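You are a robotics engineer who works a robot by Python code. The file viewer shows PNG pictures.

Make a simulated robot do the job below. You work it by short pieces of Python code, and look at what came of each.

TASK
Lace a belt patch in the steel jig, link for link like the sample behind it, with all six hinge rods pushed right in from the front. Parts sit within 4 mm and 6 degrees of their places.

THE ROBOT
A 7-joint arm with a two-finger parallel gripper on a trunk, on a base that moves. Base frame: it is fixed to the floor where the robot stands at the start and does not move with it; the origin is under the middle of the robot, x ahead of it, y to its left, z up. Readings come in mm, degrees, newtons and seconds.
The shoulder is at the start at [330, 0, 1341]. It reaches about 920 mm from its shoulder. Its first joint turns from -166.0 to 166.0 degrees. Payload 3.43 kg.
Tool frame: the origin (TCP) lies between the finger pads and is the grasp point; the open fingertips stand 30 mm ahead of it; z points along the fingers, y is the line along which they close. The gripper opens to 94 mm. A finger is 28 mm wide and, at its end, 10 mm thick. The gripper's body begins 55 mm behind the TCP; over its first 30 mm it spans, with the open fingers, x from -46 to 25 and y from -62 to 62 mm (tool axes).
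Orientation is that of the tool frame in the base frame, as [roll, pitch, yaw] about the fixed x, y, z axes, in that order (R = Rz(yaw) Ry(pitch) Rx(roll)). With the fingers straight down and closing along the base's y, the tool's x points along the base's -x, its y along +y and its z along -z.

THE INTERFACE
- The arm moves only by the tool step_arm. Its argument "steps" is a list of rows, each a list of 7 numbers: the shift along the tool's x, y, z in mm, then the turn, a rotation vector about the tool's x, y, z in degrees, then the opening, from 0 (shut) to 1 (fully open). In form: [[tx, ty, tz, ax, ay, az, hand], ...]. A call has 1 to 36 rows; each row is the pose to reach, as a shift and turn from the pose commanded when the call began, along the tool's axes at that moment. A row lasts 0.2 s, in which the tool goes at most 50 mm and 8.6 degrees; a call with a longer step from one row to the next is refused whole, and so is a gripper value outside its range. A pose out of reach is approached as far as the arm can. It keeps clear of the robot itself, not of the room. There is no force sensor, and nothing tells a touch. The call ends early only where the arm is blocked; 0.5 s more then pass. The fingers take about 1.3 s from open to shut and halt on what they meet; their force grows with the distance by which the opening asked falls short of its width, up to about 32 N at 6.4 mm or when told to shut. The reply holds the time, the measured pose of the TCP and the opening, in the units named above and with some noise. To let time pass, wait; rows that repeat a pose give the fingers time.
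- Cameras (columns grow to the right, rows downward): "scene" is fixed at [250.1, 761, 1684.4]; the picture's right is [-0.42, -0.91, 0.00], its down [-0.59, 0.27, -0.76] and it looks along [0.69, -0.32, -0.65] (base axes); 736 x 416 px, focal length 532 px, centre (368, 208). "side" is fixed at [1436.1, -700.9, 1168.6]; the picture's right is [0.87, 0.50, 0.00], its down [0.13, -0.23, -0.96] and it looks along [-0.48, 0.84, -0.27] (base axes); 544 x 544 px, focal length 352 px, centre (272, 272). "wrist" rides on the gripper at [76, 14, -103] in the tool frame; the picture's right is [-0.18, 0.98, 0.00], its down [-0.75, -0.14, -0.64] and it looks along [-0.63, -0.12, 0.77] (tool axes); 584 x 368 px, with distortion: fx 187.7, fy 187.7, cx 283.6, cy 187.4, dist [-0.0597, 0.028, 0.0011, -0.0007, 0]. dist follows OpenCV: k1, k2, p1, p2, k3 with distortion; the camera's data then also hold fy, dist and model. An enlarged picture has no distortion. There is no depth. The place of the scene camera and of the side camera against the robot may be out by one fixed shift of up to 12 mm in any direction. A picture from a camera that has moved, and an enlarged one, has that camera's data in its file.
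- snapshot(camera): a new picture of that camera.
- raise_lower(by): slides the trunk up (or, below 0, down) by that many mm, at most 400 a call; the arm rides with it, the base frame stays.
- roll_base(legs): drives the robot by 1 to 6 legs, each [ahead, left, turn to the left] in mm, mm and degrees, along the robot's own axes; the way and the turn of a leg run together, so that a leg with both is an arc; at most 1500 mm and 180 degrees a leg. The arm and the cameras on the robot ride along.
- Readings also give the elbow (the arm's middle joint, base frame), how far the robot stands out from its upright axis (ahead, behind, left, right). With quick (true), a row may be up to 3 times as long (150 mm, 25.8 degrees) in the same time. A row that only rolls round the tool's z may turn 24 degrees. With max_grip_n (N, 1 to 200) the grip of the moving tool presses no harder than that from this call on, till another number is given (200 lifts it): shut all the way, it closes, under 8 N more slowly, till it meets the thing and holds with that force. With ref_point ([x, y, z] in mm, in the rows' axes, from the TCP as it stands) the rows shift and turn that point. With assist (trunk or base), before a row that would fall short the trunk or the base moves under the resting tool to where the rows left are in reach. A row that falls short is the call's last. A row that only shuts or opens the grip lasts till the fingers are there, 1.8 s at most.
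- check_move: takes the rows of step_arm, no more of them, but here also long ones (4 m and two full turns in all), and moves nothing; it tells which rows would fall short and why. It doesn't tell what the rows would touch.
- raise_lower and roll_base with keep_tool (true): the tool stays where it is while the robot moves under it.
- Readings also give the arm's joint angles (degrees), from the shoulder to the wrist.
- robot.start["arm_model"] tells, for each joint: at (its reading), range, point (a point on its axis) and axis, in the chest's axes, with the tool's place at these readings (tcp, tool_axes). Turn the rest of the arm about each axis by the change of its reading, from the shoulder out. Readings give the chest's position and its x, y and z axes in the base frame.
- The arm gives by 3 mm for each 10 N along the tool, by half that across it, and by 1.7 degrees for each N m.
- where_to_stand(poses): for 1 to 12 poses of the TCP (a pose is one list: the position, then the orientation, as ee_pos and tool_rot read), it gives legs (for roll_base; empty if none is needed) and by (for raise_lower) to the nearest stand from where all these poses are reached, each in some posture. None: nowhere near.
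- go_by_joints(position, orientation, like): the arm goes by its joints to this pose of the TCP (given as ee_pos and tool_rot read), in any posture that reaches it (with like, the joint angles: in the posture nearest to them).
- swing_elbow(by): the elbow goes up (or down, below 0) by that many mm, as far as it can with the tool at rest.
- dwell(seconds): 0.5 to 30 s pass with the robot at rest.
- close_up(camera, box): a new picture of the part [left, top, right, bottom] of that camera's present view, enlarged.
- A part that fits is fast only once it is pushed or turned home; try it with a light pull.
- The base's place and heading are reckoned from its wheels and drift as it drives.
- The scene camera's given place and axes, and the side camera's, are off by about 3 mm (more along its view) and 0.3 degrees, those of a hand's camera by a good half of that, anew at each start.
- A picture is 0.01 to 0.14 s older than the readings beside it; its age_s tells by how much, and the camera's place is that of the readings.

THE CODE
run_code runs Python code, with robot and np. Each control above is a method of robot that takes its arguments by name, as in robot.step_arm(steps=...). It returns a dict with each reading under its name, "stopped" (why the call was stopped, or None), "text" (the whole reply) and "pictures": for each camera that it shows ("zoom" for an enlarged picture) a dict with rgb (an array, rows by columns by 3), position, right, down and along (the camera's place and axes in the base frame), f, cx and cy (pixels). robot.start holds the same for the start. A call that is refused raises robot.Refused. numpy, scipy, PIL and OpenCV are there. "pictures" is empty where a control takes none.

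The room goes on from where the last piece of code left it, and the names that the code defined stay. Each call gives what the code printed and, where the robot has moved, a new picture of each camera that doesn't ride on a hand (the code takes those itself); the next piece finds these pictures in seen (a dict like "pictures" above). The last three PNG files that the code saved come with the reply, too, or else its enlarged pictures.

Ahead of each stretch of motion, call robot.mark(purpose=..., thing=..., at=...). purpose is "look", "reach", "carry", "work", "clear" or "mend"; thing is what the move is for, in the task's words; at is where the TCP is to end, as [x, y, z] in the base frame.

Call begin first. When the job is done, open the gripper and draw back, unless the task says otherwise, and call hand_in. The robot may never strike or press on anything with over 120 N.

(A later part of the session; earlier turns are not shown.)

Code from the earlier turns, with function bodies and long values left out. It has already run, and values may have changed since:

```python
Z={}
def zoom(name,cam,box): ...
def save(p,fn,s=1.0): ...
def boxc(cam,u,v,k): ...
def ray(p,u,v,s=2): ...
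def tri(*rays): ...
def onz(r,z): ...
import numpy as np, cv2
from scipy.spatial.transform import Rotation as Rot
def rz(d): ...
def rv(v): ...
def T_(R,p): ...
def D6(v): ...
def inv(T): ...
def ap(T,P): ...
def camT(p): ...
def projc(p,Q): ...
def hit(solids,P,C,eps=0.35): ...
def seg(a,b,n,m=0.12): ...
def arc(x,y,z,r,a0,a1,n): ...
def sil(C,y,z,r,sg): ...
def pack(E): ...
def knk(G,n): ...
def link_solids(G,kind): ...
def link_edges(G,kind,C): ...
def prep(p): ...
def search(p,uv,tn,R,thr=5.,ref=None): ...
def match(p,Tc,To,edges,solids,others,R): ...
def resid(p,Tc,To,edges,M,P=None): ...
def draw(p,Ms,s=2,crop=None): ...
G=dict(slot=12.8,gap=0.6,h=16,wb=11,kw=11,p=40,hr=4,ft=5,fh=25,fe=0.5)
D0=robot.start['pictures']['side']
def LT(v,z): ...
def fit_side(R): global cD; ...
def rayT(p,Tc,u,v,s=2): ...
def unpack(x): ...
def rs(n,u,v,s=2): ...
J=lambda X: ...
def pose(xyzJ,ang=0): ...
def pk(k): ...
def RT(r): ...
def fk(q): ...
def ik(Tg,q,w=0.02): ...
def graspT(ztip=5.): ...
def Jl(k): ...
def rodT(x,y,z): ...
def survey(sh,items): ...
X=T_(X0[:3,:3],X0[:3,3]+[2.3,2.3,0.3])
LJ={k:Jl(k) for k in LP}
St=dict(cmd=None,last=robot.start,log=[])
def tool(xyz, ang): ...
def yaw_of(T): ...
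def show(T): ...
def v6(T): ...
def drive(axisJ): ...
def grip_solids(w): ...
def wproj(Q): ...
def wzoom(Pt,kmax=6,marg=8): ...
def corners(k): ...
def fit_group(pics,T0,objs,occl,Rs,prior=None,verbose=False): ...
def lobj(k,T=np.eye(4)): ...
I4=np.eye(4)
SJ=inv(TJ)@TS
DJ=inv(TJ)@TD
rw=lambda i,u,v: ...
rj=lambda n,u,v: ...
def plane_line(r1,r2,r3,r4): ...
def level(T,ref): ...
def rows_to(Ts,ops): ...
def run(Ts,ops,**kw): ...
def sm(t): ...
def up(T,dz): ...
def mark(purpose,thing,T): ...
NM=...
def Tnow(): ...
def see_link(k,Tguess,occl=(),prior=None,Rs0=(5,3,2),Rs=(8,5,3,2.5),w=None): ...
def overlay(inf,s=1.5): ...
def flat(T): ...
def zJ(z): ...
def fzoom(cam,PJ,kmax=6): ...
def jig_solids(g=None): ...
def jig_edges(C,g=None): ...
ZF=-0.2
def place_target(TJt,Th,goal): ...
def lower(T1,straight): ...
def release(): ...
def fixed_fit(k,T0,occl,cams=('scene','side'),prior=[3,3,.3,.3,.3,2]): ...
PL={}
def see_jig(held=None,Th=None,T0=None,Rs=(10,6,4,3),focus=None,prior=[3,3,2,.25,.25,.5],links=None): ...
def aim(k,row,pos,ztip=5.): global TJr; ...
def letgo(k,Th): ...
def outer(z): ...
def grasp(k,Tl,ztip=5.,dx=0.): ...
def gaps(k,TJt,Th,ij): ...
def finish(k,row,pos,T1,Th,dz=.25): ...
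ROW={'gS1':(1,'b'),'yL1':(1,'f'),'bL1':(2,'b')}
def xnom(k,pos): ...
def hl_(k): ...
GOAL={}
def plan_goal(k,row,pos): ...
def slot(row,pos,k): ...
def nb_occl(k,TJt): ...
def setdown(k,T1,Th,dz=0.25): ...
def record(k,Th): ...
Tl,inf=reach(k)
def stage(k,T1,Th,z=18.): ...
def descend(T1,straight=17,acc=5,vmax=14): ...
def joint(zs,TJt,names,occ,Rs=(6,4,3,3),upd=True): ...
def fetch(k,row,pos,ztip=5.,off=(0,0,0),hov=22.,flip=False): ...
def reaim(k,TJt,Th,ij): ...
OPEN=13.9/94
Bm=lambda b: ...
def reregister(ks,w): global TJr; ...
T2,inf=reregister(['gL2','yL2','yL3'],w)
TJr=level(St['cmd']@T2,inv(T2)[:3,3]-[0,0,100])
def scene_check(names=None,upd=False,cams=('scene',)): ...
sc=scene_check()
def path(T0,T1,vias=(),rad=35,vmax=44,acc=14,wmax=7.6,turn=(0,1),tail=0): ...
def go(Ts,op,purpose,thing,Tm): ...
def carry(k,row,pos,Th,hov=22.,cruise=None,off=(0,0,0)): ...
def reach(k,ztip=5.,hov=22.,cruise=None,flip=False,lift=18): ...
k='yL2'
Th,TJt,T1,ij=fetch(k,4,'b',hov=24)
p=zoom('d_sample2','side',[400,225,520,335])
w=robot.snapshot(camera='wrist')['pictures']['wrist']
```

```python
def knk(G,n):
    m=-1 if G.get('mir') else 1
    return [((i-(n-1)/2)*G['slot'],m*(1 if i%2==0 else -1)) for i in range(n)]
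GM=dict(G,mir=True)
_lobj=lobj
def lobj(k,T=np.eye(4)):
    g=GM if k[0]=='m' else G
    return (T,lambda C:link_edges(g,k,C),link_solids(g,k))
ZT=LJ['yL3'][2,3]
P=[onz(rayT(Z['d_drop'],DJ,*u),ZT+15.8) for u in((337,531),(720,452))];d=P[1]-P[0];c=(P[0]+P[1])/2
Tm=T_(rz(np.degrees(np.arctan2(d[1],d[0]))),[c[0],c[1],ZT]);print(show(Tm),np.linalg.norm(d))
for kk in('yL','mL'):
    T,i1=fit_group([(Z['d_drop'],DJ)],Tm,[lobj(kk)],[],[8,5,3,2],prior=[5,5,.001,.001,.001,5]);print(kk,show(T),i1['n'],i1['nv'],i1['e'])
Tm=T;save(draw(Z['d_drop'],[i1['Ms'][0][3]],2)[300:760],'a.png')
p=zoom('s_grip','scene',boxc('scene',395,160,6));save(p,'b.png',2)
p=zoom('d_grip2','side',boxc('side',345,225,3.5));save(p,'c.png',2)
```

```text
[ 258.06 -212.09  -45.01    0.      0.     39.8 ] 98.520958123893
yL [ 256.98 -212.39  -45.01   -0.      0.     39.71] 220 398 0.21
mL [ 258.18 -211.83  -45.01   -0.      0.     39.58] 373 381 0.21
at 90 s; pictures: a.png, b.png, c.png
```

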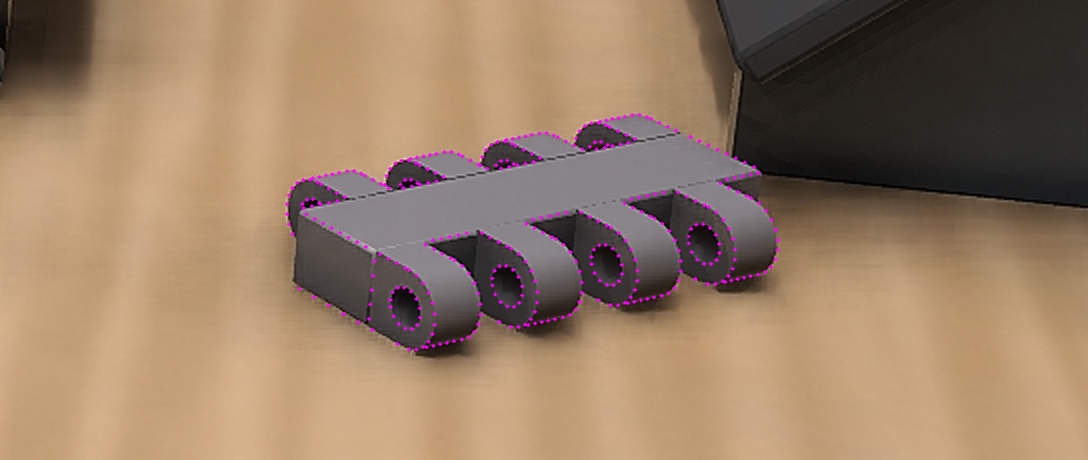

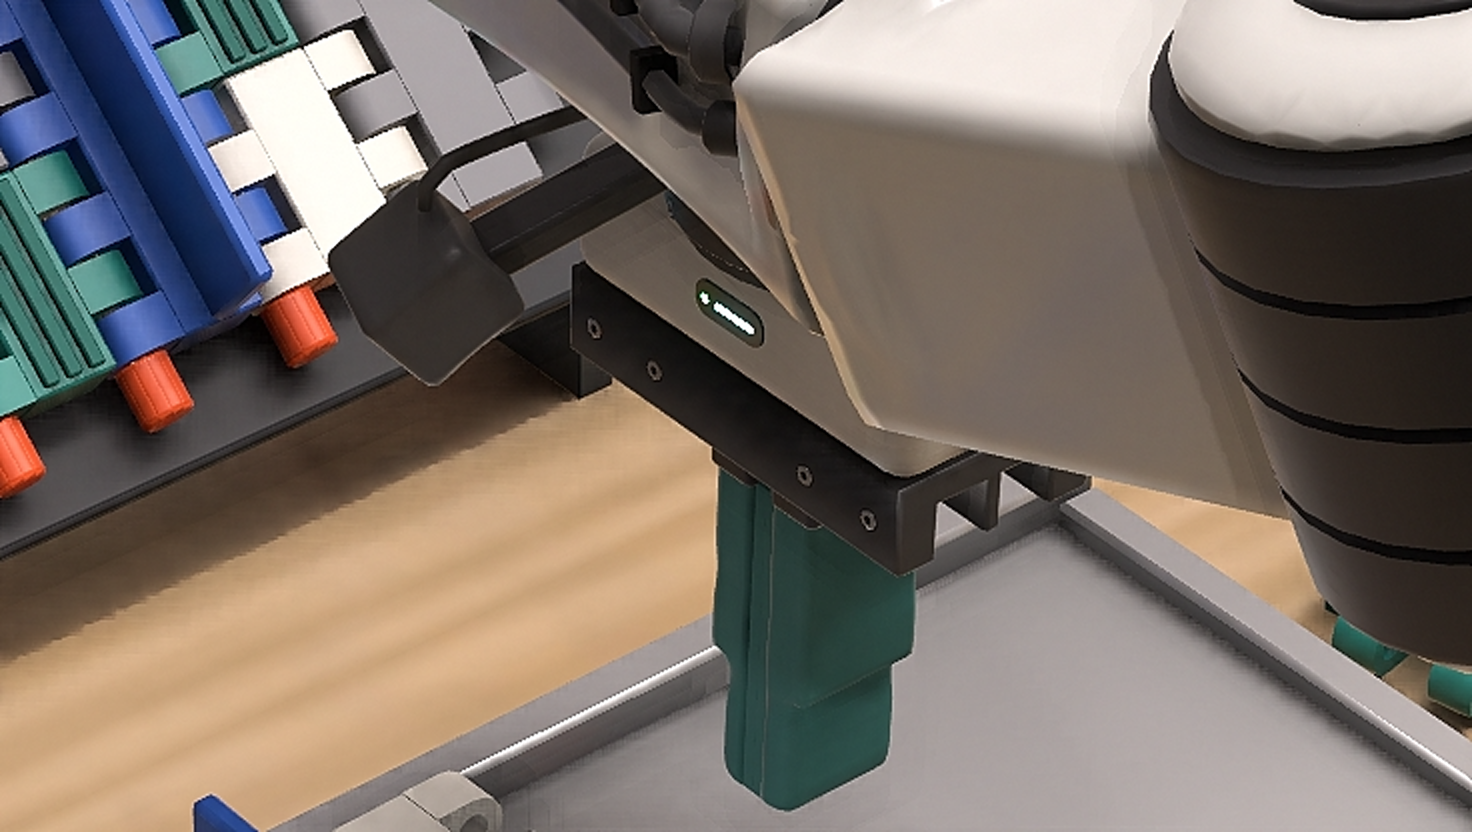

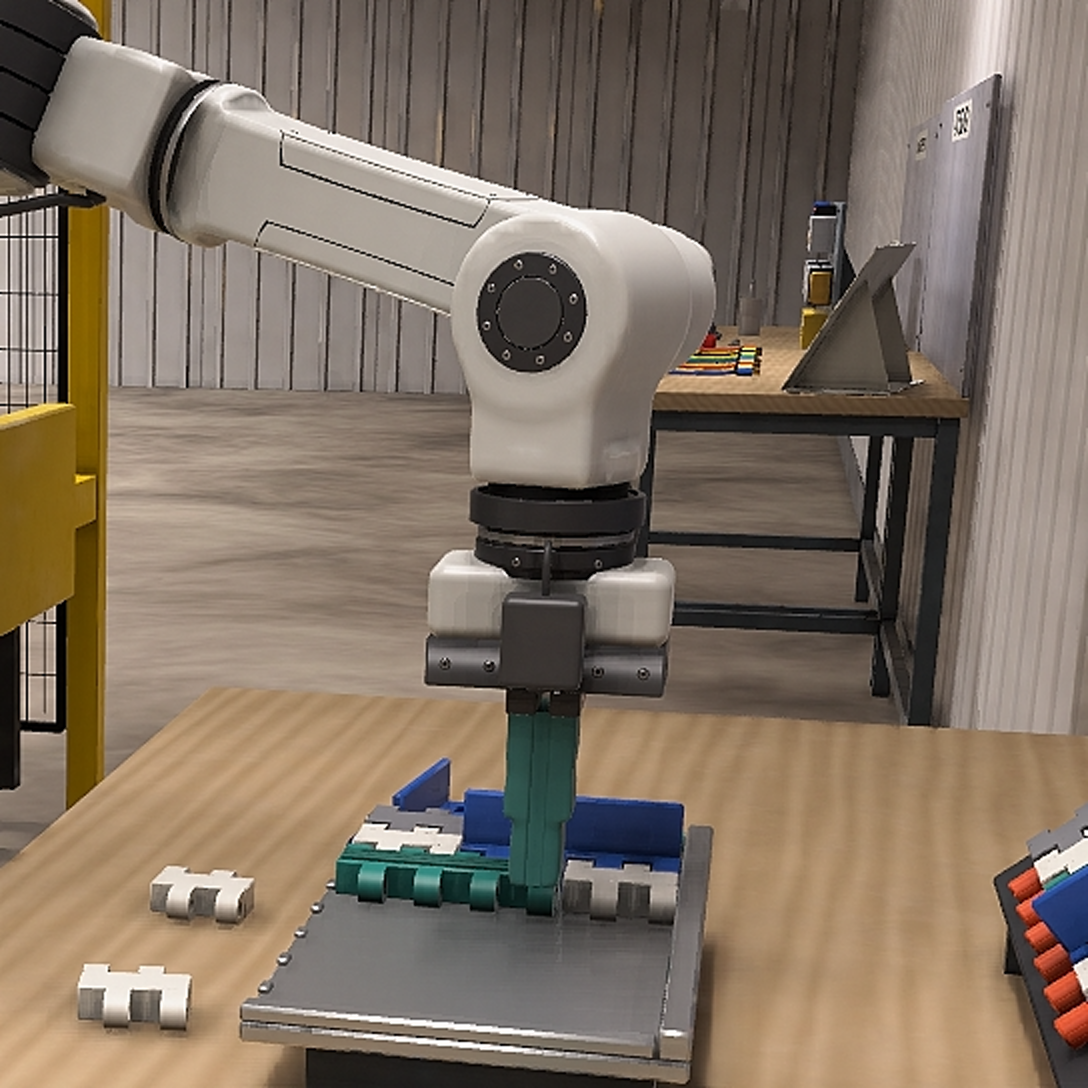

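```python
LM=Tm.copy();del ROW['yL2'];del GOAL['yL2']
TJr=level(St['cmd']@TJt,inv(TJt)[:3,3])
FORCE=32
def carry(k,row,pos,Th,hov=22.,cruise=None,off=(0,0,0)):
    cruise=cruise or St.get('cruise',58)
    Tp=flat(TJr@slot(row,pos,k)@inv(Th));T1=up(Tp,hov);T1[:3,3]+=TJr[:3,:3]@np.array(off,float);T0=St['cmd'];zc=Tp[2,3]+cruise
    Ts=path(T0,T1,vias=[[*T0[:2,3],zc],[*T1[:2,3],zc]],rad=[(45,50),(35,min(cruise-hov-10,12))],turn=(35,25),acc=9,vmax=36,tail=12)
    r=go(Ts,0.,'carry',NM[k[:2]],Tp)
    if r['grip_width']<8: raise RuntimeError('lost the link')
    return r
k='yL3';plan_goal(k,4,'b')
Tg=flat(TJr@LJ[k]@graspT(4));T1=up(Tg,22);T0=St['cmd'];zc=zJ(72)
Ts=path(T0,T1,vias=[[*T0[:2,3],zc],[*T1[:2,3],zc]],rad=[(12,40),(90,zc-T1[2,3]-14)],turn=(10,16),acc=12,tail=10)
go(Ts,OPEN,'reach',NM['yL'],Tg)
Tl,inf=see_link(k,inv(St['cmd'])@TJr@LJ[k],prior=[5,5,3,.3,.3,2],Rs0=(6,4,3,2));print('grasp from here',v6(Tl@graspT(4)),inf['n'],inf['nv'],inf['e'])
save(overlay(inf,1.5),'a.png')
```

```text
goal yL3 103.48 0.1 margins 0.38 0.38
t 94.0 J [ 274.85 -477.18    9.83 -179.8    -0.2    93.36] err [ 2.33 -3.26  1.16  0.2   0.2   0.3 ] w 14.0 q [  0.  65.  84.  34. -71. -73.  51.] stopped None
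time: 94.0
ee_pos: [1402.4, -125.3, 873.9]
tool_rot: [-179.8, -0.2, 107.1]
grip_width: 14.0
joint angles: [0.4, 65.2, 84.4, 34.1, -71.1, -73.0, 50.7]
elbow: [1128.2, 20.6, 1189.6]
joints allow a turn about the tool's z of: [120.0, -220.0]
trunk travel left (down, up): [-535.0, 75.0]
robot x, y, heading: [468.5, -104.4, 13.8]
stands out: [992.0, 450.0, 336.0, 320.0]
chest position: [789.7, -25.2, 1340.4]
chest axes: [[0.9702, 0.2424, -0.0002], [-0.2424, 0.9702, 0.0], [0.0002, 0.0, 1.0]]
Traceback (most recent call last):
  File "code51", line 15, in <module>
    go(Ts,OPEN,'reach',NM['yL'],Tg)
    ~~^^^^^^^^^^^^^^^^^^^^^^^^^^^^^
  File "code48", line 31, in go
    mark(purpose,thing,Tm);return run(Ts,op)
                                  ~~~^^^^^^^
  File "code20", line 14, in run
    if r['stopped'] or np.linalg.norm(e[:3])>4: print(r['text']); raise RuntimeError('move fell short')
                                                                  ^^^^^^^^^^^^^^^^^^^^^^^^^^^^^^^^^^^^^
RuntimeError: move fell short
at 94 s; pictures: scene, side
```

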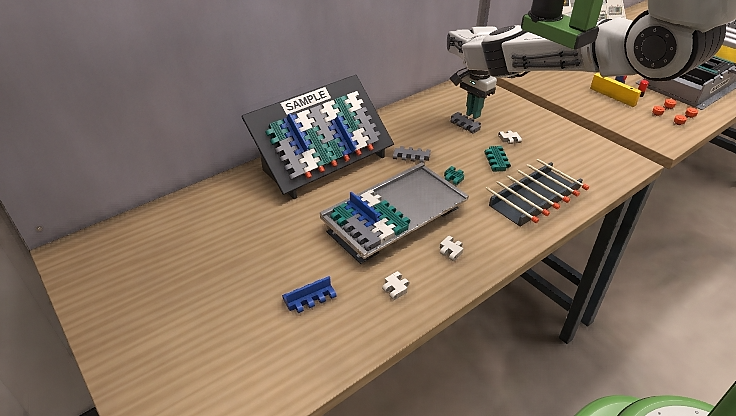

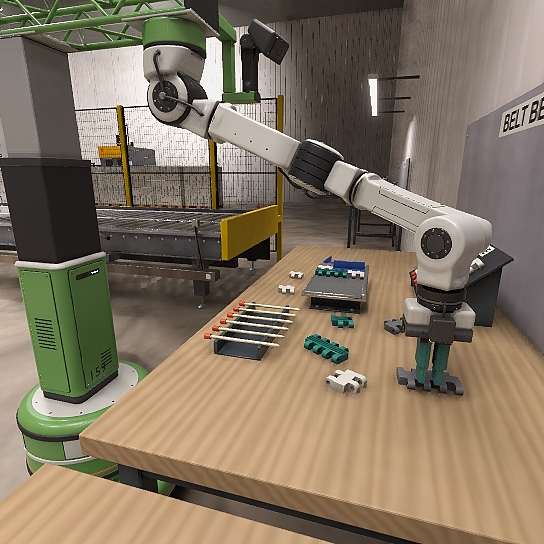

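```python
off=np.mean([b[:3,3]-a[:3,3] for a,b in St['log'][-4:]],0);print(off)
St['cmd'][:3,3]+=off;TJr[:3,3]+=off
Tl,inf=see_link(k,inv(St['cmd'])@TJr@LJ[k],prior=[5,5,3,.3,.3,2],Rs0=(6,4,3,2));print('grasp from here',v6(Tl@graspT(4)),inf['n'],inf['nv'],inf['e'])
save(overlay(inf,1.5),'a.png')
```

```text
[-3.26  1.16 -0.12]
grasp from here [-0.74  0.7  20.33 -0.09 -0.28 -0.27] 611 628 0.18
at 94 s; pictures: a.png
```

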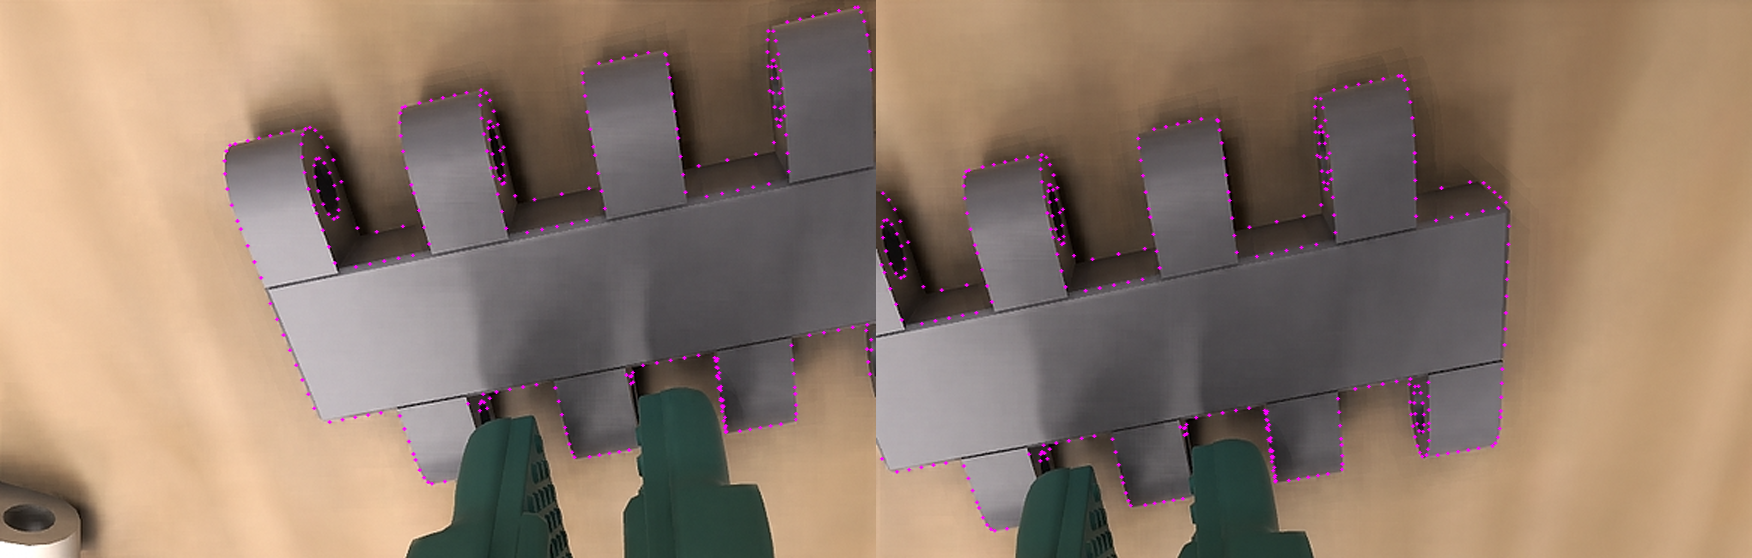

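```python
def grasp(k,Tl,ztip=4.,dx=0.):
    T1=flat(St['cmd']@Tl@T_(np.eye(3),[dx,0,0])@graspT(ztip));Ts=descend(T1,straight=14,acc=4,vmax=9)
    r=run(Ts+[T1],[St['open']]*len(Ts)+[0.],max_grip_n=FORCE)
    Th,inf=see_link(k,inv(graspT(ztip)),Rs0=(3,2),prior=[3,3,2,1,1,2]);d=v6(graspT(ztip)@Th);print('gripped',d,inf['n'],inf['e'])
    if not(9<r['grip_width']<11.5) or np.abs(d[:3]).max()>2 or np.abs(d[3:]).max()>2.5: save(overlay(inf,1.5),'a.png');raise RuntimeError('grip is off')
    return Th
Th=grasp(k,Tl,4)
carry(k,4,'b',inv(graspT(4)),hov=24)
Th,TJt,T1,inf,ij=aim(k,4,'b',4);T1=reaim(k,TJt,Th,ij)
save(overlay(inf,1.5),'a.png');save(overlay(ij,1),'b.png')
```

```text
t 96.1 J [ 278.57 -480.72  -11.05 -179.7    -0.3    93.96] err [-0.7  -0.47  1.71  0.3   0.3  -0.03] w 10.2 q [  4.  64.  83.  28. -71. -71.  54.] stopped None
gripped [ 0.25  0.49  0.52 -0.46 -0.1  -0.2 ] 517 0.19
t 101.0 J [  98.94  -25.62   58.75 -179.8    -0.2    89.76] err [ 0.97  1.71 -0.95  0.2   0.2   0.24] w 10.2 q [-78.  74. 106.  93. -72. -76.  71.] stopped None
in hand [ 0.25  0.47  0.51 -0.36 -0.18 -0.19] 485 0.19
held in J [104.26  -0.09  23.67  -0.1   -0.08  -0.43] 1576 1588 0.28 shift [-0.49  0.11  0.48 -0.26 -0.09  0.25]
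move [ 0.14 -0.57 23.87  0.    0.   -0.43]
joint e 0.21 jig pts 65 frame change [-0.01 -0.21 -0.05 -0.13 -0.03 -0.01]
   bL1 [103.76  80.31  -0.36] change [ 0.05  0.07 -0.04] 335
   wS2 [28.54 81.06 -0.43] change [-0.1   0.1  -0.21] 117
   wS1 [129.07  40.32   1.38] change [ 0.05  0.23 -0.02] 290
   gL1 [52.54 40.4  -0.3 ] change [-0.04  0.27  0.03] 738
goal yL3 103.49 0.19 margins 0.34 0.34
held [104.29   0.08  23.67   0.03  -0.05  -0.42] move [ 0.05 -0.6  23.87  0.    0.   -0.42]
at 101 s; pictures: scene, side, a.png, b.png
```

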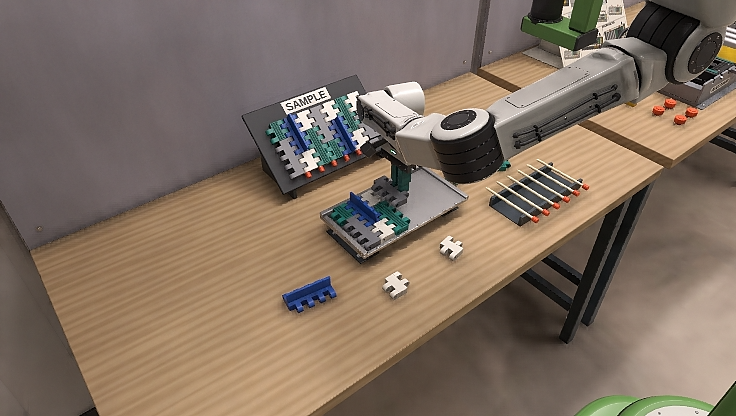

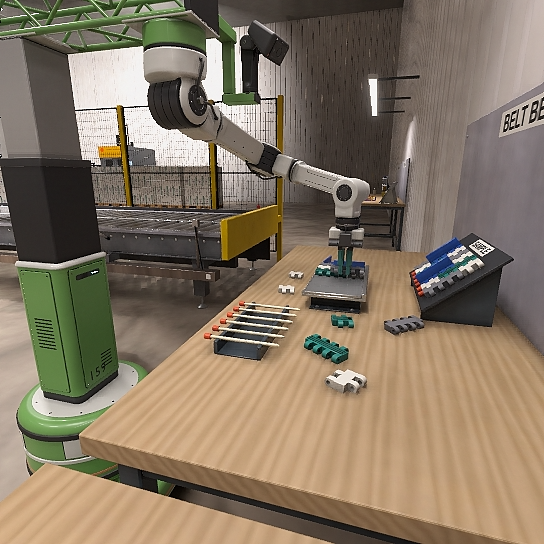

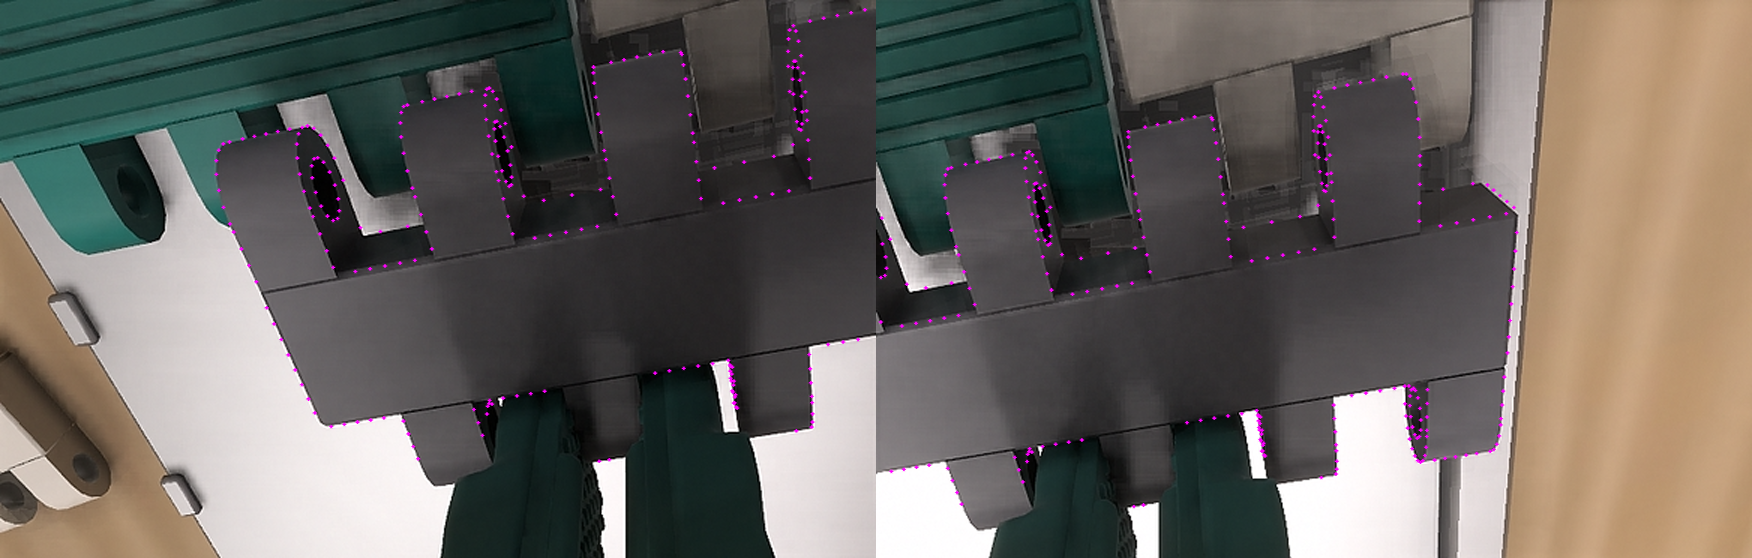

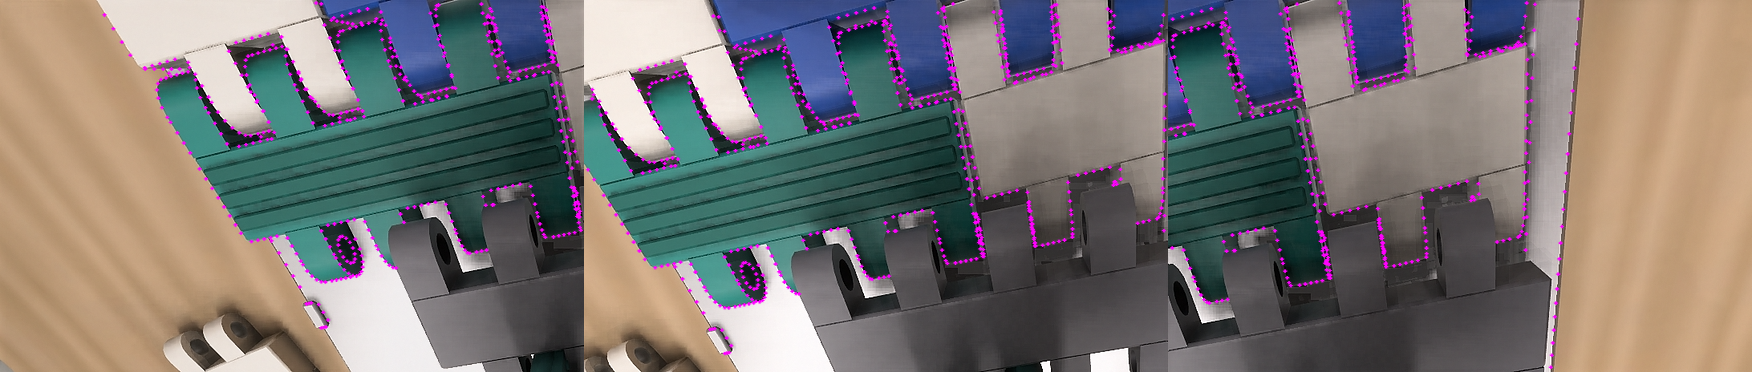

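```python
def rim(k,Th):
    TJt,ij=see_jig(k,Th);Th2,inf=see_link(k,Th,occl=nb_occl(k,TJt),Rs0=None,Rs=(4,3,2.5),prior=[.3,.3,.3,.2,.2,.2]);cur=inv(TJt)@Th2
    xk=ap(cur,[0,20,0])[0];print('at rim',show(cur),'knuckle x off',round(xk-GOAL[k][0,3],2),ij['e'],inf['e']);St['TJt']=TJt
    return TJt,cur,xk-GOAL[k][0,3],inf
mark('carry',NM[k[:2]],T1);run(path(St['cmd'],up(T1,16.8),acc=2.5,vmax=6),0.)
TJt,cur,ex,inf=rim(k,Th);save(overlay(inf,1.5),'a.png')
```

```text
t 101.9 J [  98.07  -25.41   52.45 -179.8    -0.2    90.26] err [ 1.12  1.44 -1.72  0.2   0.2   0.17] w 10.2 q [-78.  73. 107.  92. -72. -75.  71.] stopped None
at rim [103.38   1.35  17.15   0.01  -0.08   0.07] knuckle x off -0.13 0.22 0.2
at 102 s; pictures: scene, side, a.png
```

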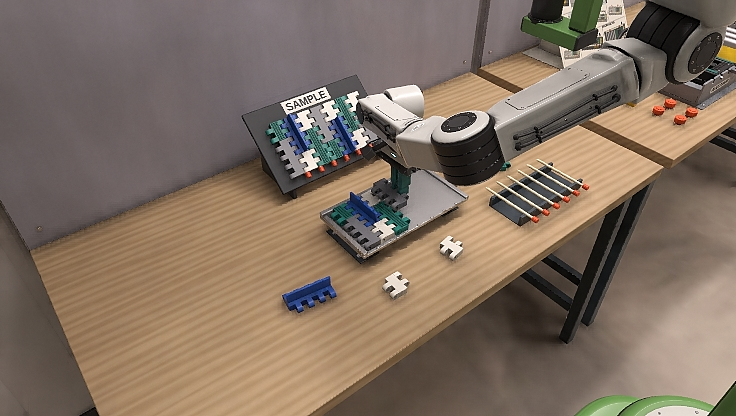

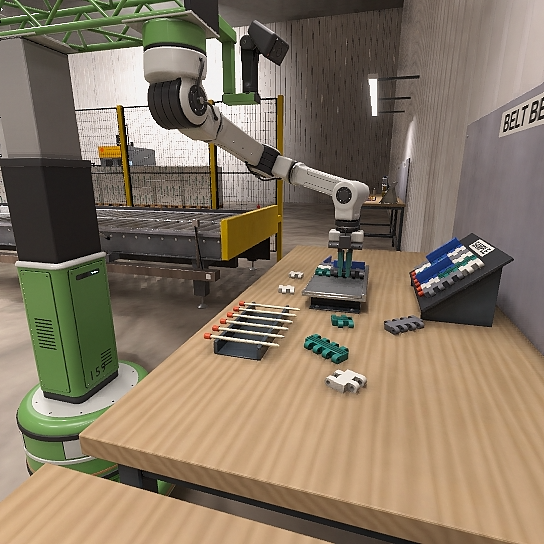

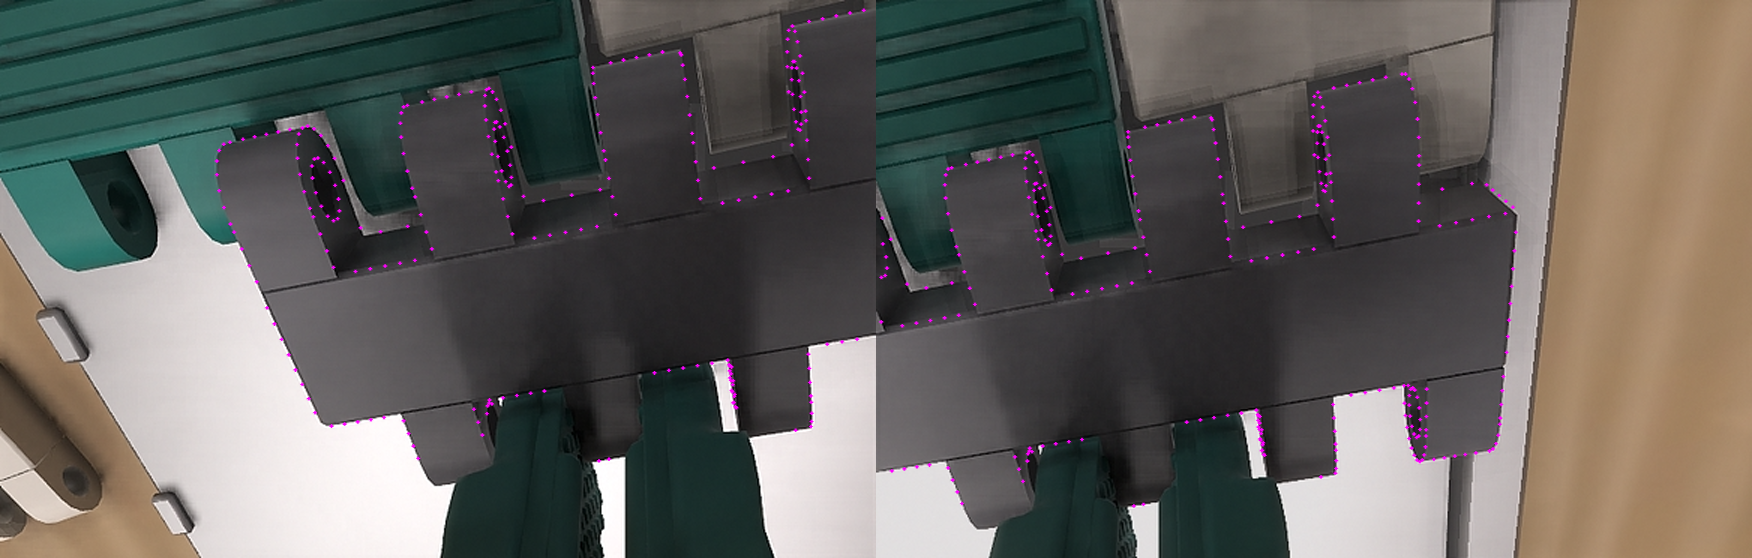

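```python
def dJ(T,d): return T_(T[:3,:3],T[:3,3]+TJr[:3,:3]@np.array(d,float))
T0=St['cmd'];Ts=[dJ(T0,d) for d in((0,0,-1),(0,0,-3),(.05,-.5,-5.5),(.1,-.9,-7.5),(.1,-1,-8.2))]
run(Ts,0.)
TJt,cur,ex,inf=rim(k,Th);Th2,inf=see_link(k,Th,occl=nb_occl(k,TJt),Rs0=(3,2),prior=[3,3,2,1,1,2]);print('slip',v6(inv(Th)@Th2));save(overlay(inf,1.5),'a.png')
```

```text
t 103.2 J [  97.73  -25.94   42.25 -179.7    -0.2    90.26] err [1.59 1.01 0.28 0.3  0.2  0.17] w 10.2 q [-78.  72. 107.  92. -71. -74.  71.] stopped None
at rim [103.37  -0.19   8.48  -0.22  -0.02   0.11] knuckle x off -0.16 0.27 0.25
slip [-0.03 -0.02 -0.07 -0.36  0.01  0.04]
at 103 s; pictures: scene, side, a.png
```

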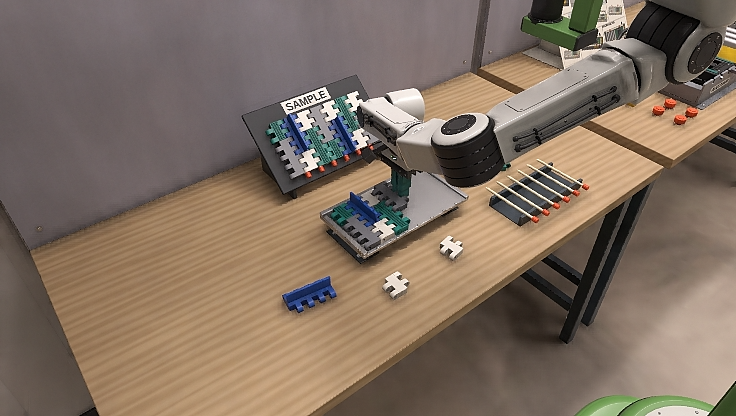

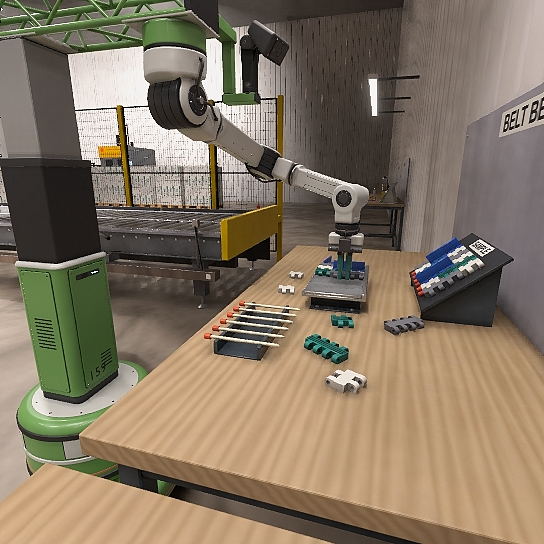

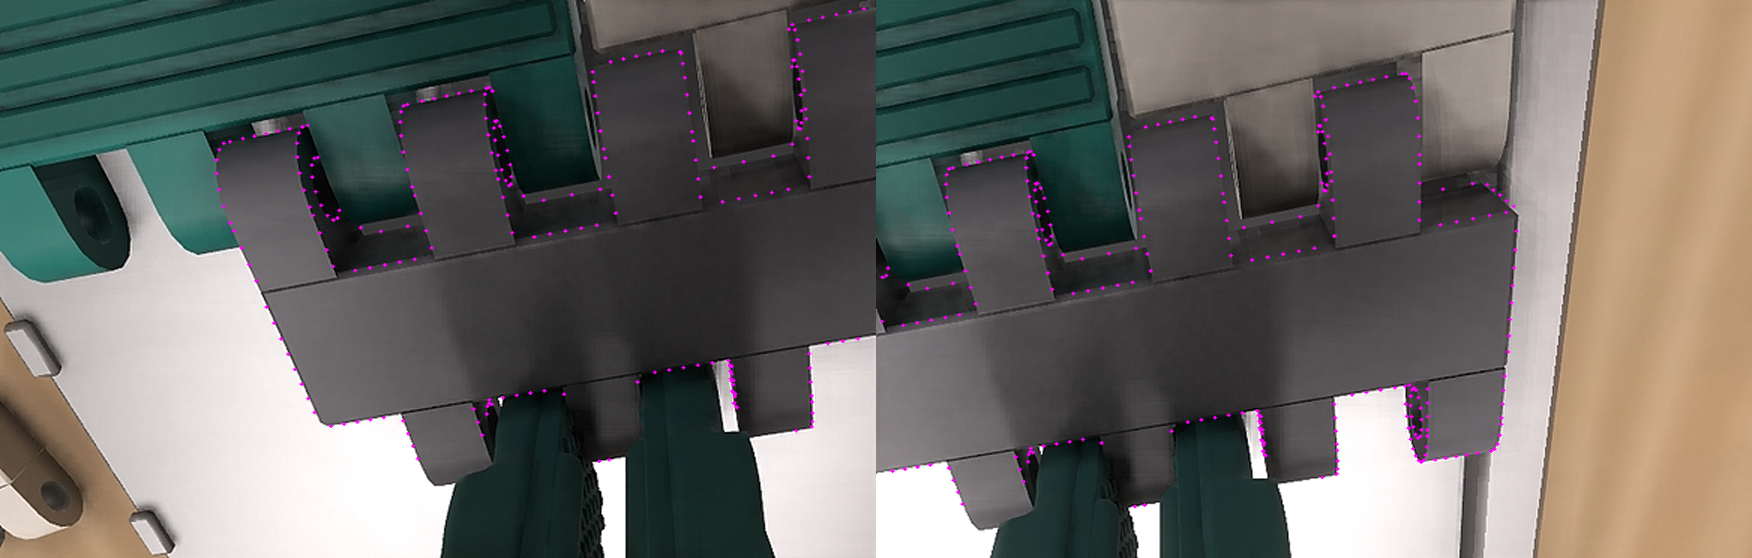

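```python
T1=dJ(St['cmd'],(.1,.2,ZF-cur[2,3]))
finish(k,4,'b',T1,Th,dz=.2)
TJr=level(St['cmd']@St['TJt'],inv(St['TJt'])[:3,3])
def fetch(k,row,pos,ztip=4.,off=(0,0,0),hov=24.,flip=False):
    plan_goal(k,row,pos)
    Tl,inf=reach(k,ztip,flip=flip);d=v6(Tl@graspT(ztip))
    if inf['e']>.35 or np.hypot(d[0],d[1])>4.5 or abs(d[2]-22)>3.5: save(overlay(inf,1.5),'a.png');raise RuntimeError('link not where expected')
    w=St['last']['grip_width'];dx=0
    if w>14.1:
        if k[1]=='L': raise RuntimeError('too wide for a long link')
        dx=-(w-13.6)/2
    Th=grasp(k,Tl,ztip,dx)
    carry(k,row,pos,inv(graspT(ztip)),hov=hov,off=off)
    Th,TJt,T1,inf,ij=aim(k,row,pos,ztip);T1=reaim(k,TJt,Th,ij)
    save(overlay(inf,1.5),'a.png');save(overlay(ij,1),'b.png');return Th,TJt,T1,ij
St['cruiseR']=68
k='gS2';Th,TJt,T1,ij=fetch(k,4,'f')
```

```text
t 104.5 J [  98.25  -26.79   34.35 -179.8    -0.2    90.26] err [ 0.54  1.41 -0.29  0.2   0.2   0.17] w 10.2 q [-78.  71. 108.  91. -70. -74.  72.] stopped None
slip in hand [-0.02  0.11  0.08 -0.53  0.01  0.04] down at [103.72   0.24   0.55  -0.55  -0.08   0.11] 0.2 0.31 shift [-0.6  -0.56 -0.06 -0.34 -0.09  0.17]
t 105.3 J [  98.63  -26.47   34.45 -179.7    -0.2    90.26] err [ 0.86  1.8  -0.39  0.3   0.2   0.17] w 11.9 q [-78.  71. 108.  90. -70. -74.  72.] stopped None
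placed yL3 [103.87   0.16  -0.2   -0.42  -0.06   0.14] 0.18 0.31
goal gS2 27.71 0.2 margins 1.11 1.11
t 108.6 J [ 114.81 -261.24   10.8  -179.9    -0.3   101.69] err [0.21 0.56 0.19 0.1  0.3  0.32] w 13.8 q [-53.  62. 105.  96. -60. -80.  29.] stopped None
grasp from here [-0.43 -0.45 21.65 -0.01 -0.65 -0.19] 187 192 0.23
t 110.6 J [ 115.1  -260.49   -9.9  -179.7    -0.4   102.19] err [ 1.32  1.46 -0.76  0.3   0.4   0.01] w 10.0 q [-53.  60. 106.  93. -58. -78.  30.] stopped None
gripped [ 0.22 -0.65  0.03 -0.71  0.32 -0.43] 138 0.21
t 114.5 J [  21.78  -25.36   59.5  -179.7    -0.1    90.09] err [ 1.14  0.32 -1.7   0.3   0.1  -0.09] w 9.9 q [-89.  75. 112. 106. -69. -74.  68.] stopped None
in hand [  0.33  -2.45  -3.59 -10.96  -0.06  -0.41] 108 0.64
held in J [ 26.98  -2.32  20.62 -10.55  -0.13  -0.15] 1553 1570 0.25 shift [ 1.05  0.05 -0.41 -0.41  0.04 -0.26]
move [ 2.5   0.81 20.82  0.    0.   -0.15]
joint e 0.23 jig pts 40 frame change [ 0.17 -0.17 -0.15  0.15 -0.1   0.14]
   bL1 [103.81  80.33  -0.43] change [ 0.04  0.02 -0.07] 76
   wS2 [28.54 81.2  -0.44] change [ 0.    0.14 -0.01] 161
   wS1 [128.77  40.11   0.85] change [-0.3  -0.21 -0.52] 138
   gL1 [52.51 40.47 -0.34] change [-0.02  0.07 -0.04] 475
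   yL3 [103.69   0.1    0.07] change [-0.18 -0.05 -0.07] 669
goal gS2 27.7 0.22 margins 1.1 1.1
held [ 26.84  -2.16  20.72 -10.7   -0.03  -0.29] move [ 2.35  0.98 20.92  0.    0.   -0.29]
at 115 s; pictures: scene, side, c.png, a.png, b.png
```

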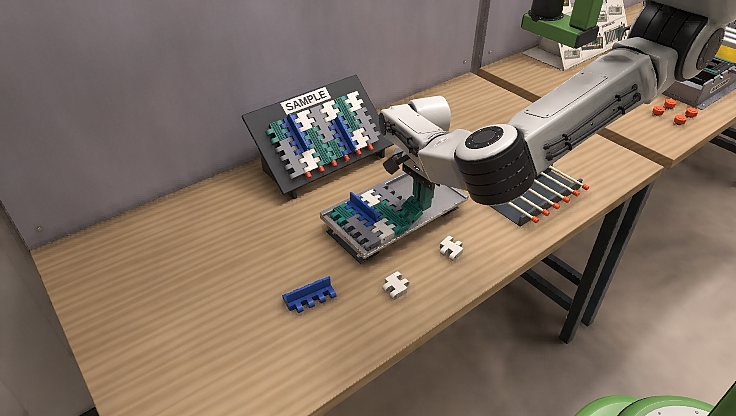

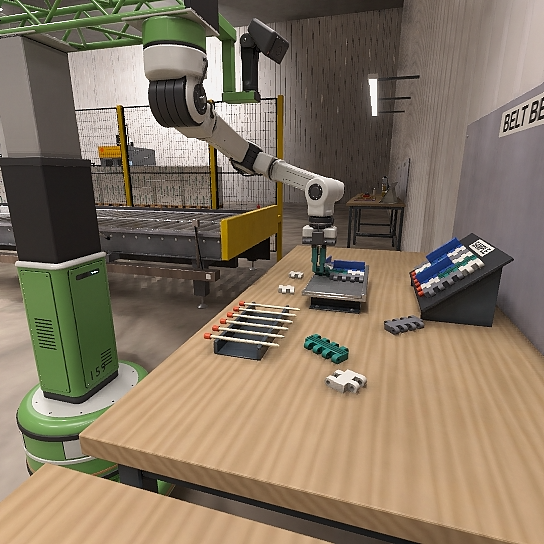

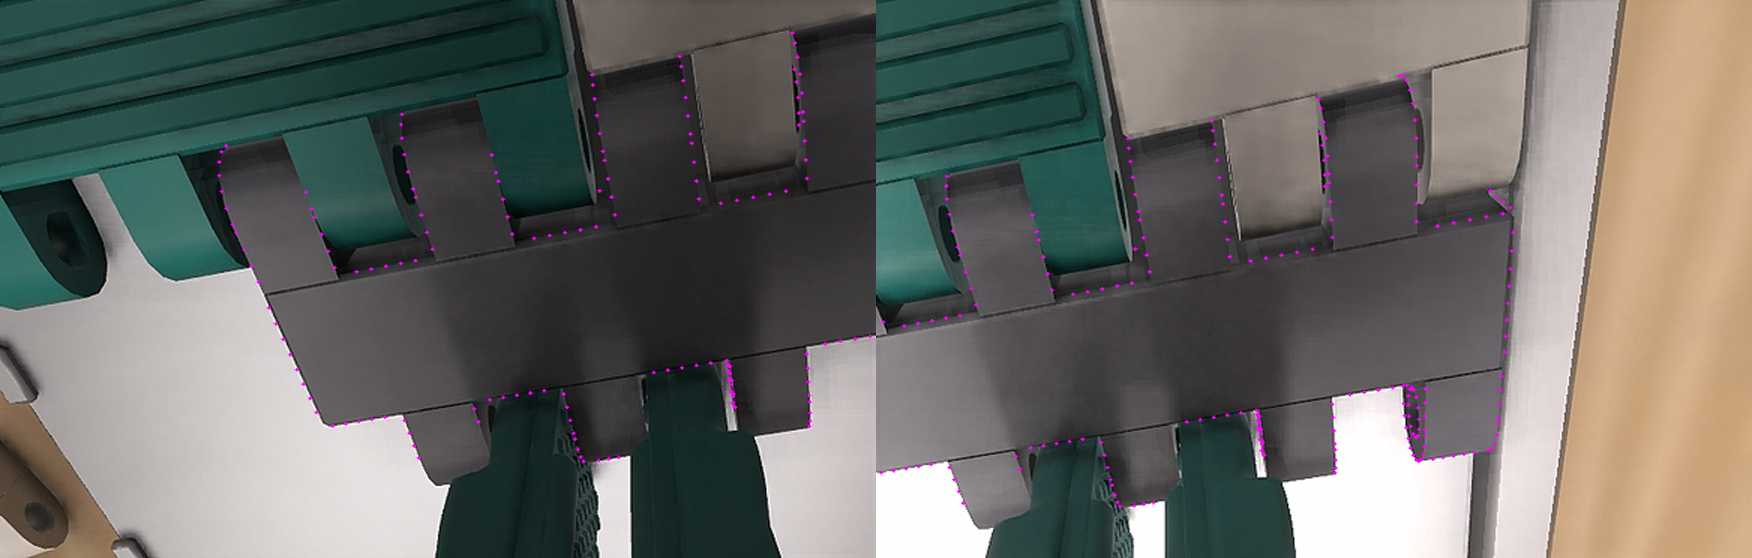

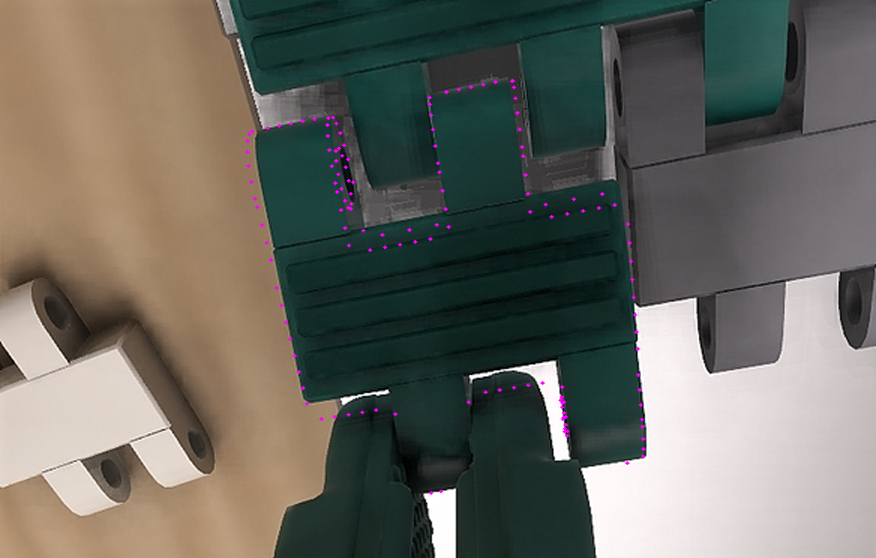

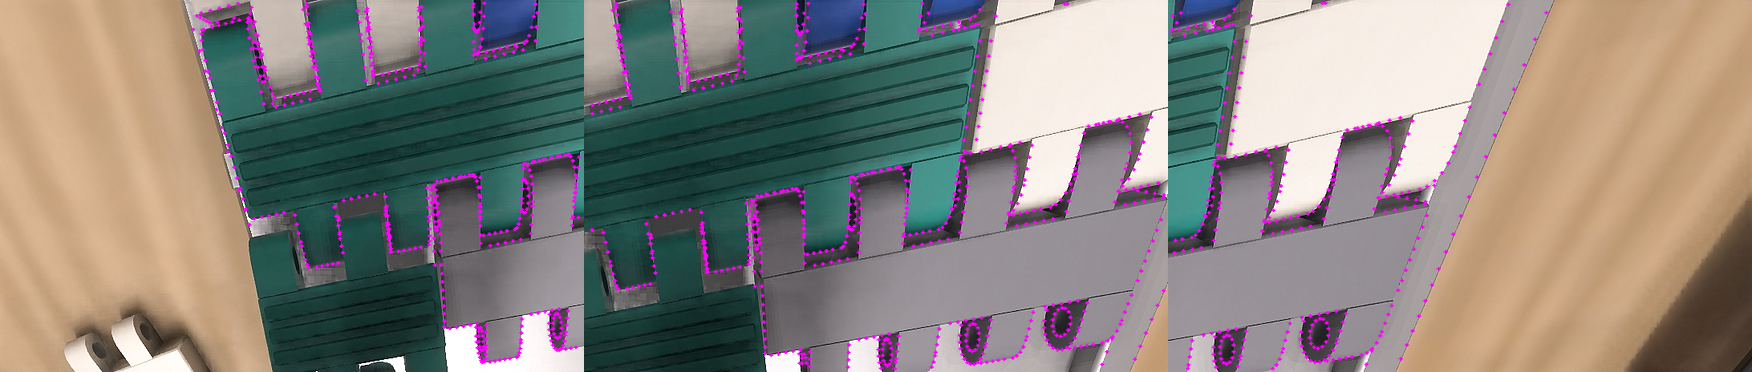

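```python
def about_knuckle(T,a): return T@T_(I4[:3,:3],[0,-20,8])@T_(rv([a,0,0]),[0,0,0])@T_(I4[:3,:3],[0,20,-8])
best=[]
zz=wzoom(ap(inv(graspT(4)),corners(k)))
TtJ=inv(TJt);zs_=fzoom('scene',ap(TtJ@inv(graspT(4)),corners(k)));zd_=fzoom('side',ap(TtJ@inv(graspT(4)),corners(k)))
for a in(-10,-15,-20,-25,-30):
    T,i1=fit_group([(zz,X),(zs_,TJt@SJ)],about_knuckle(inv(graspT(4)),a),[lobj(k)],[(I4,grip_solids(10))],[8,5,3,2.5],prior=[3,3,3,10,2,2])
    print(a,v6(graspT(4)@T),'knuckle',ap(graspT(4)@T,[0,-20,8]),i1['n'],i1['nv'],i1['e']);best.append((i1['e'],a,T,i1))
_,_,Th,i1=min(best,key=lambda b:b[0]);print('in J',show(inv(TJt)@Th))
save(draw(zz,[i1['Ms'][0][3]],2),'a.png');save(draw(zs_,[i1['Ms'][1][3]],2),'b.png');save(zd_,'c.png',2)
```

```text
-10 [  0.03  -3.85  -4.27 -25.76   0.73  -0.2 ] knuckle [  0.13 -18.39  11.63] 281 304 0.29
-15 [  0.04  -3.76  -4.36 -25.9    0.72  -0.1 ] knuckle [  0.17 -18.25  11.57] 300 313 0.2
-20 [  0.04  -3.76  -4.36 -25.9    0.72  -0.1 ] knuckle [  0.16 -18.25  11.57] 300 313 0.2
-25 [  0.03  -3.76  -4.35 -25.95   0.76  -0.12] knuckle [  0.16 -18.24  11.6 ] 299 313 0.19
-30 [  0.05  -3.76  -4.37 -25.9    0.7   -0.1 ] knuckle [  0.16 -18.26  11.56] 300 312 0.19
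in J [ 26.7   -3.63  19.85 -25.54   0.67  -0.02]
at 115 s; pictures: a.png, b.png, c.png
```

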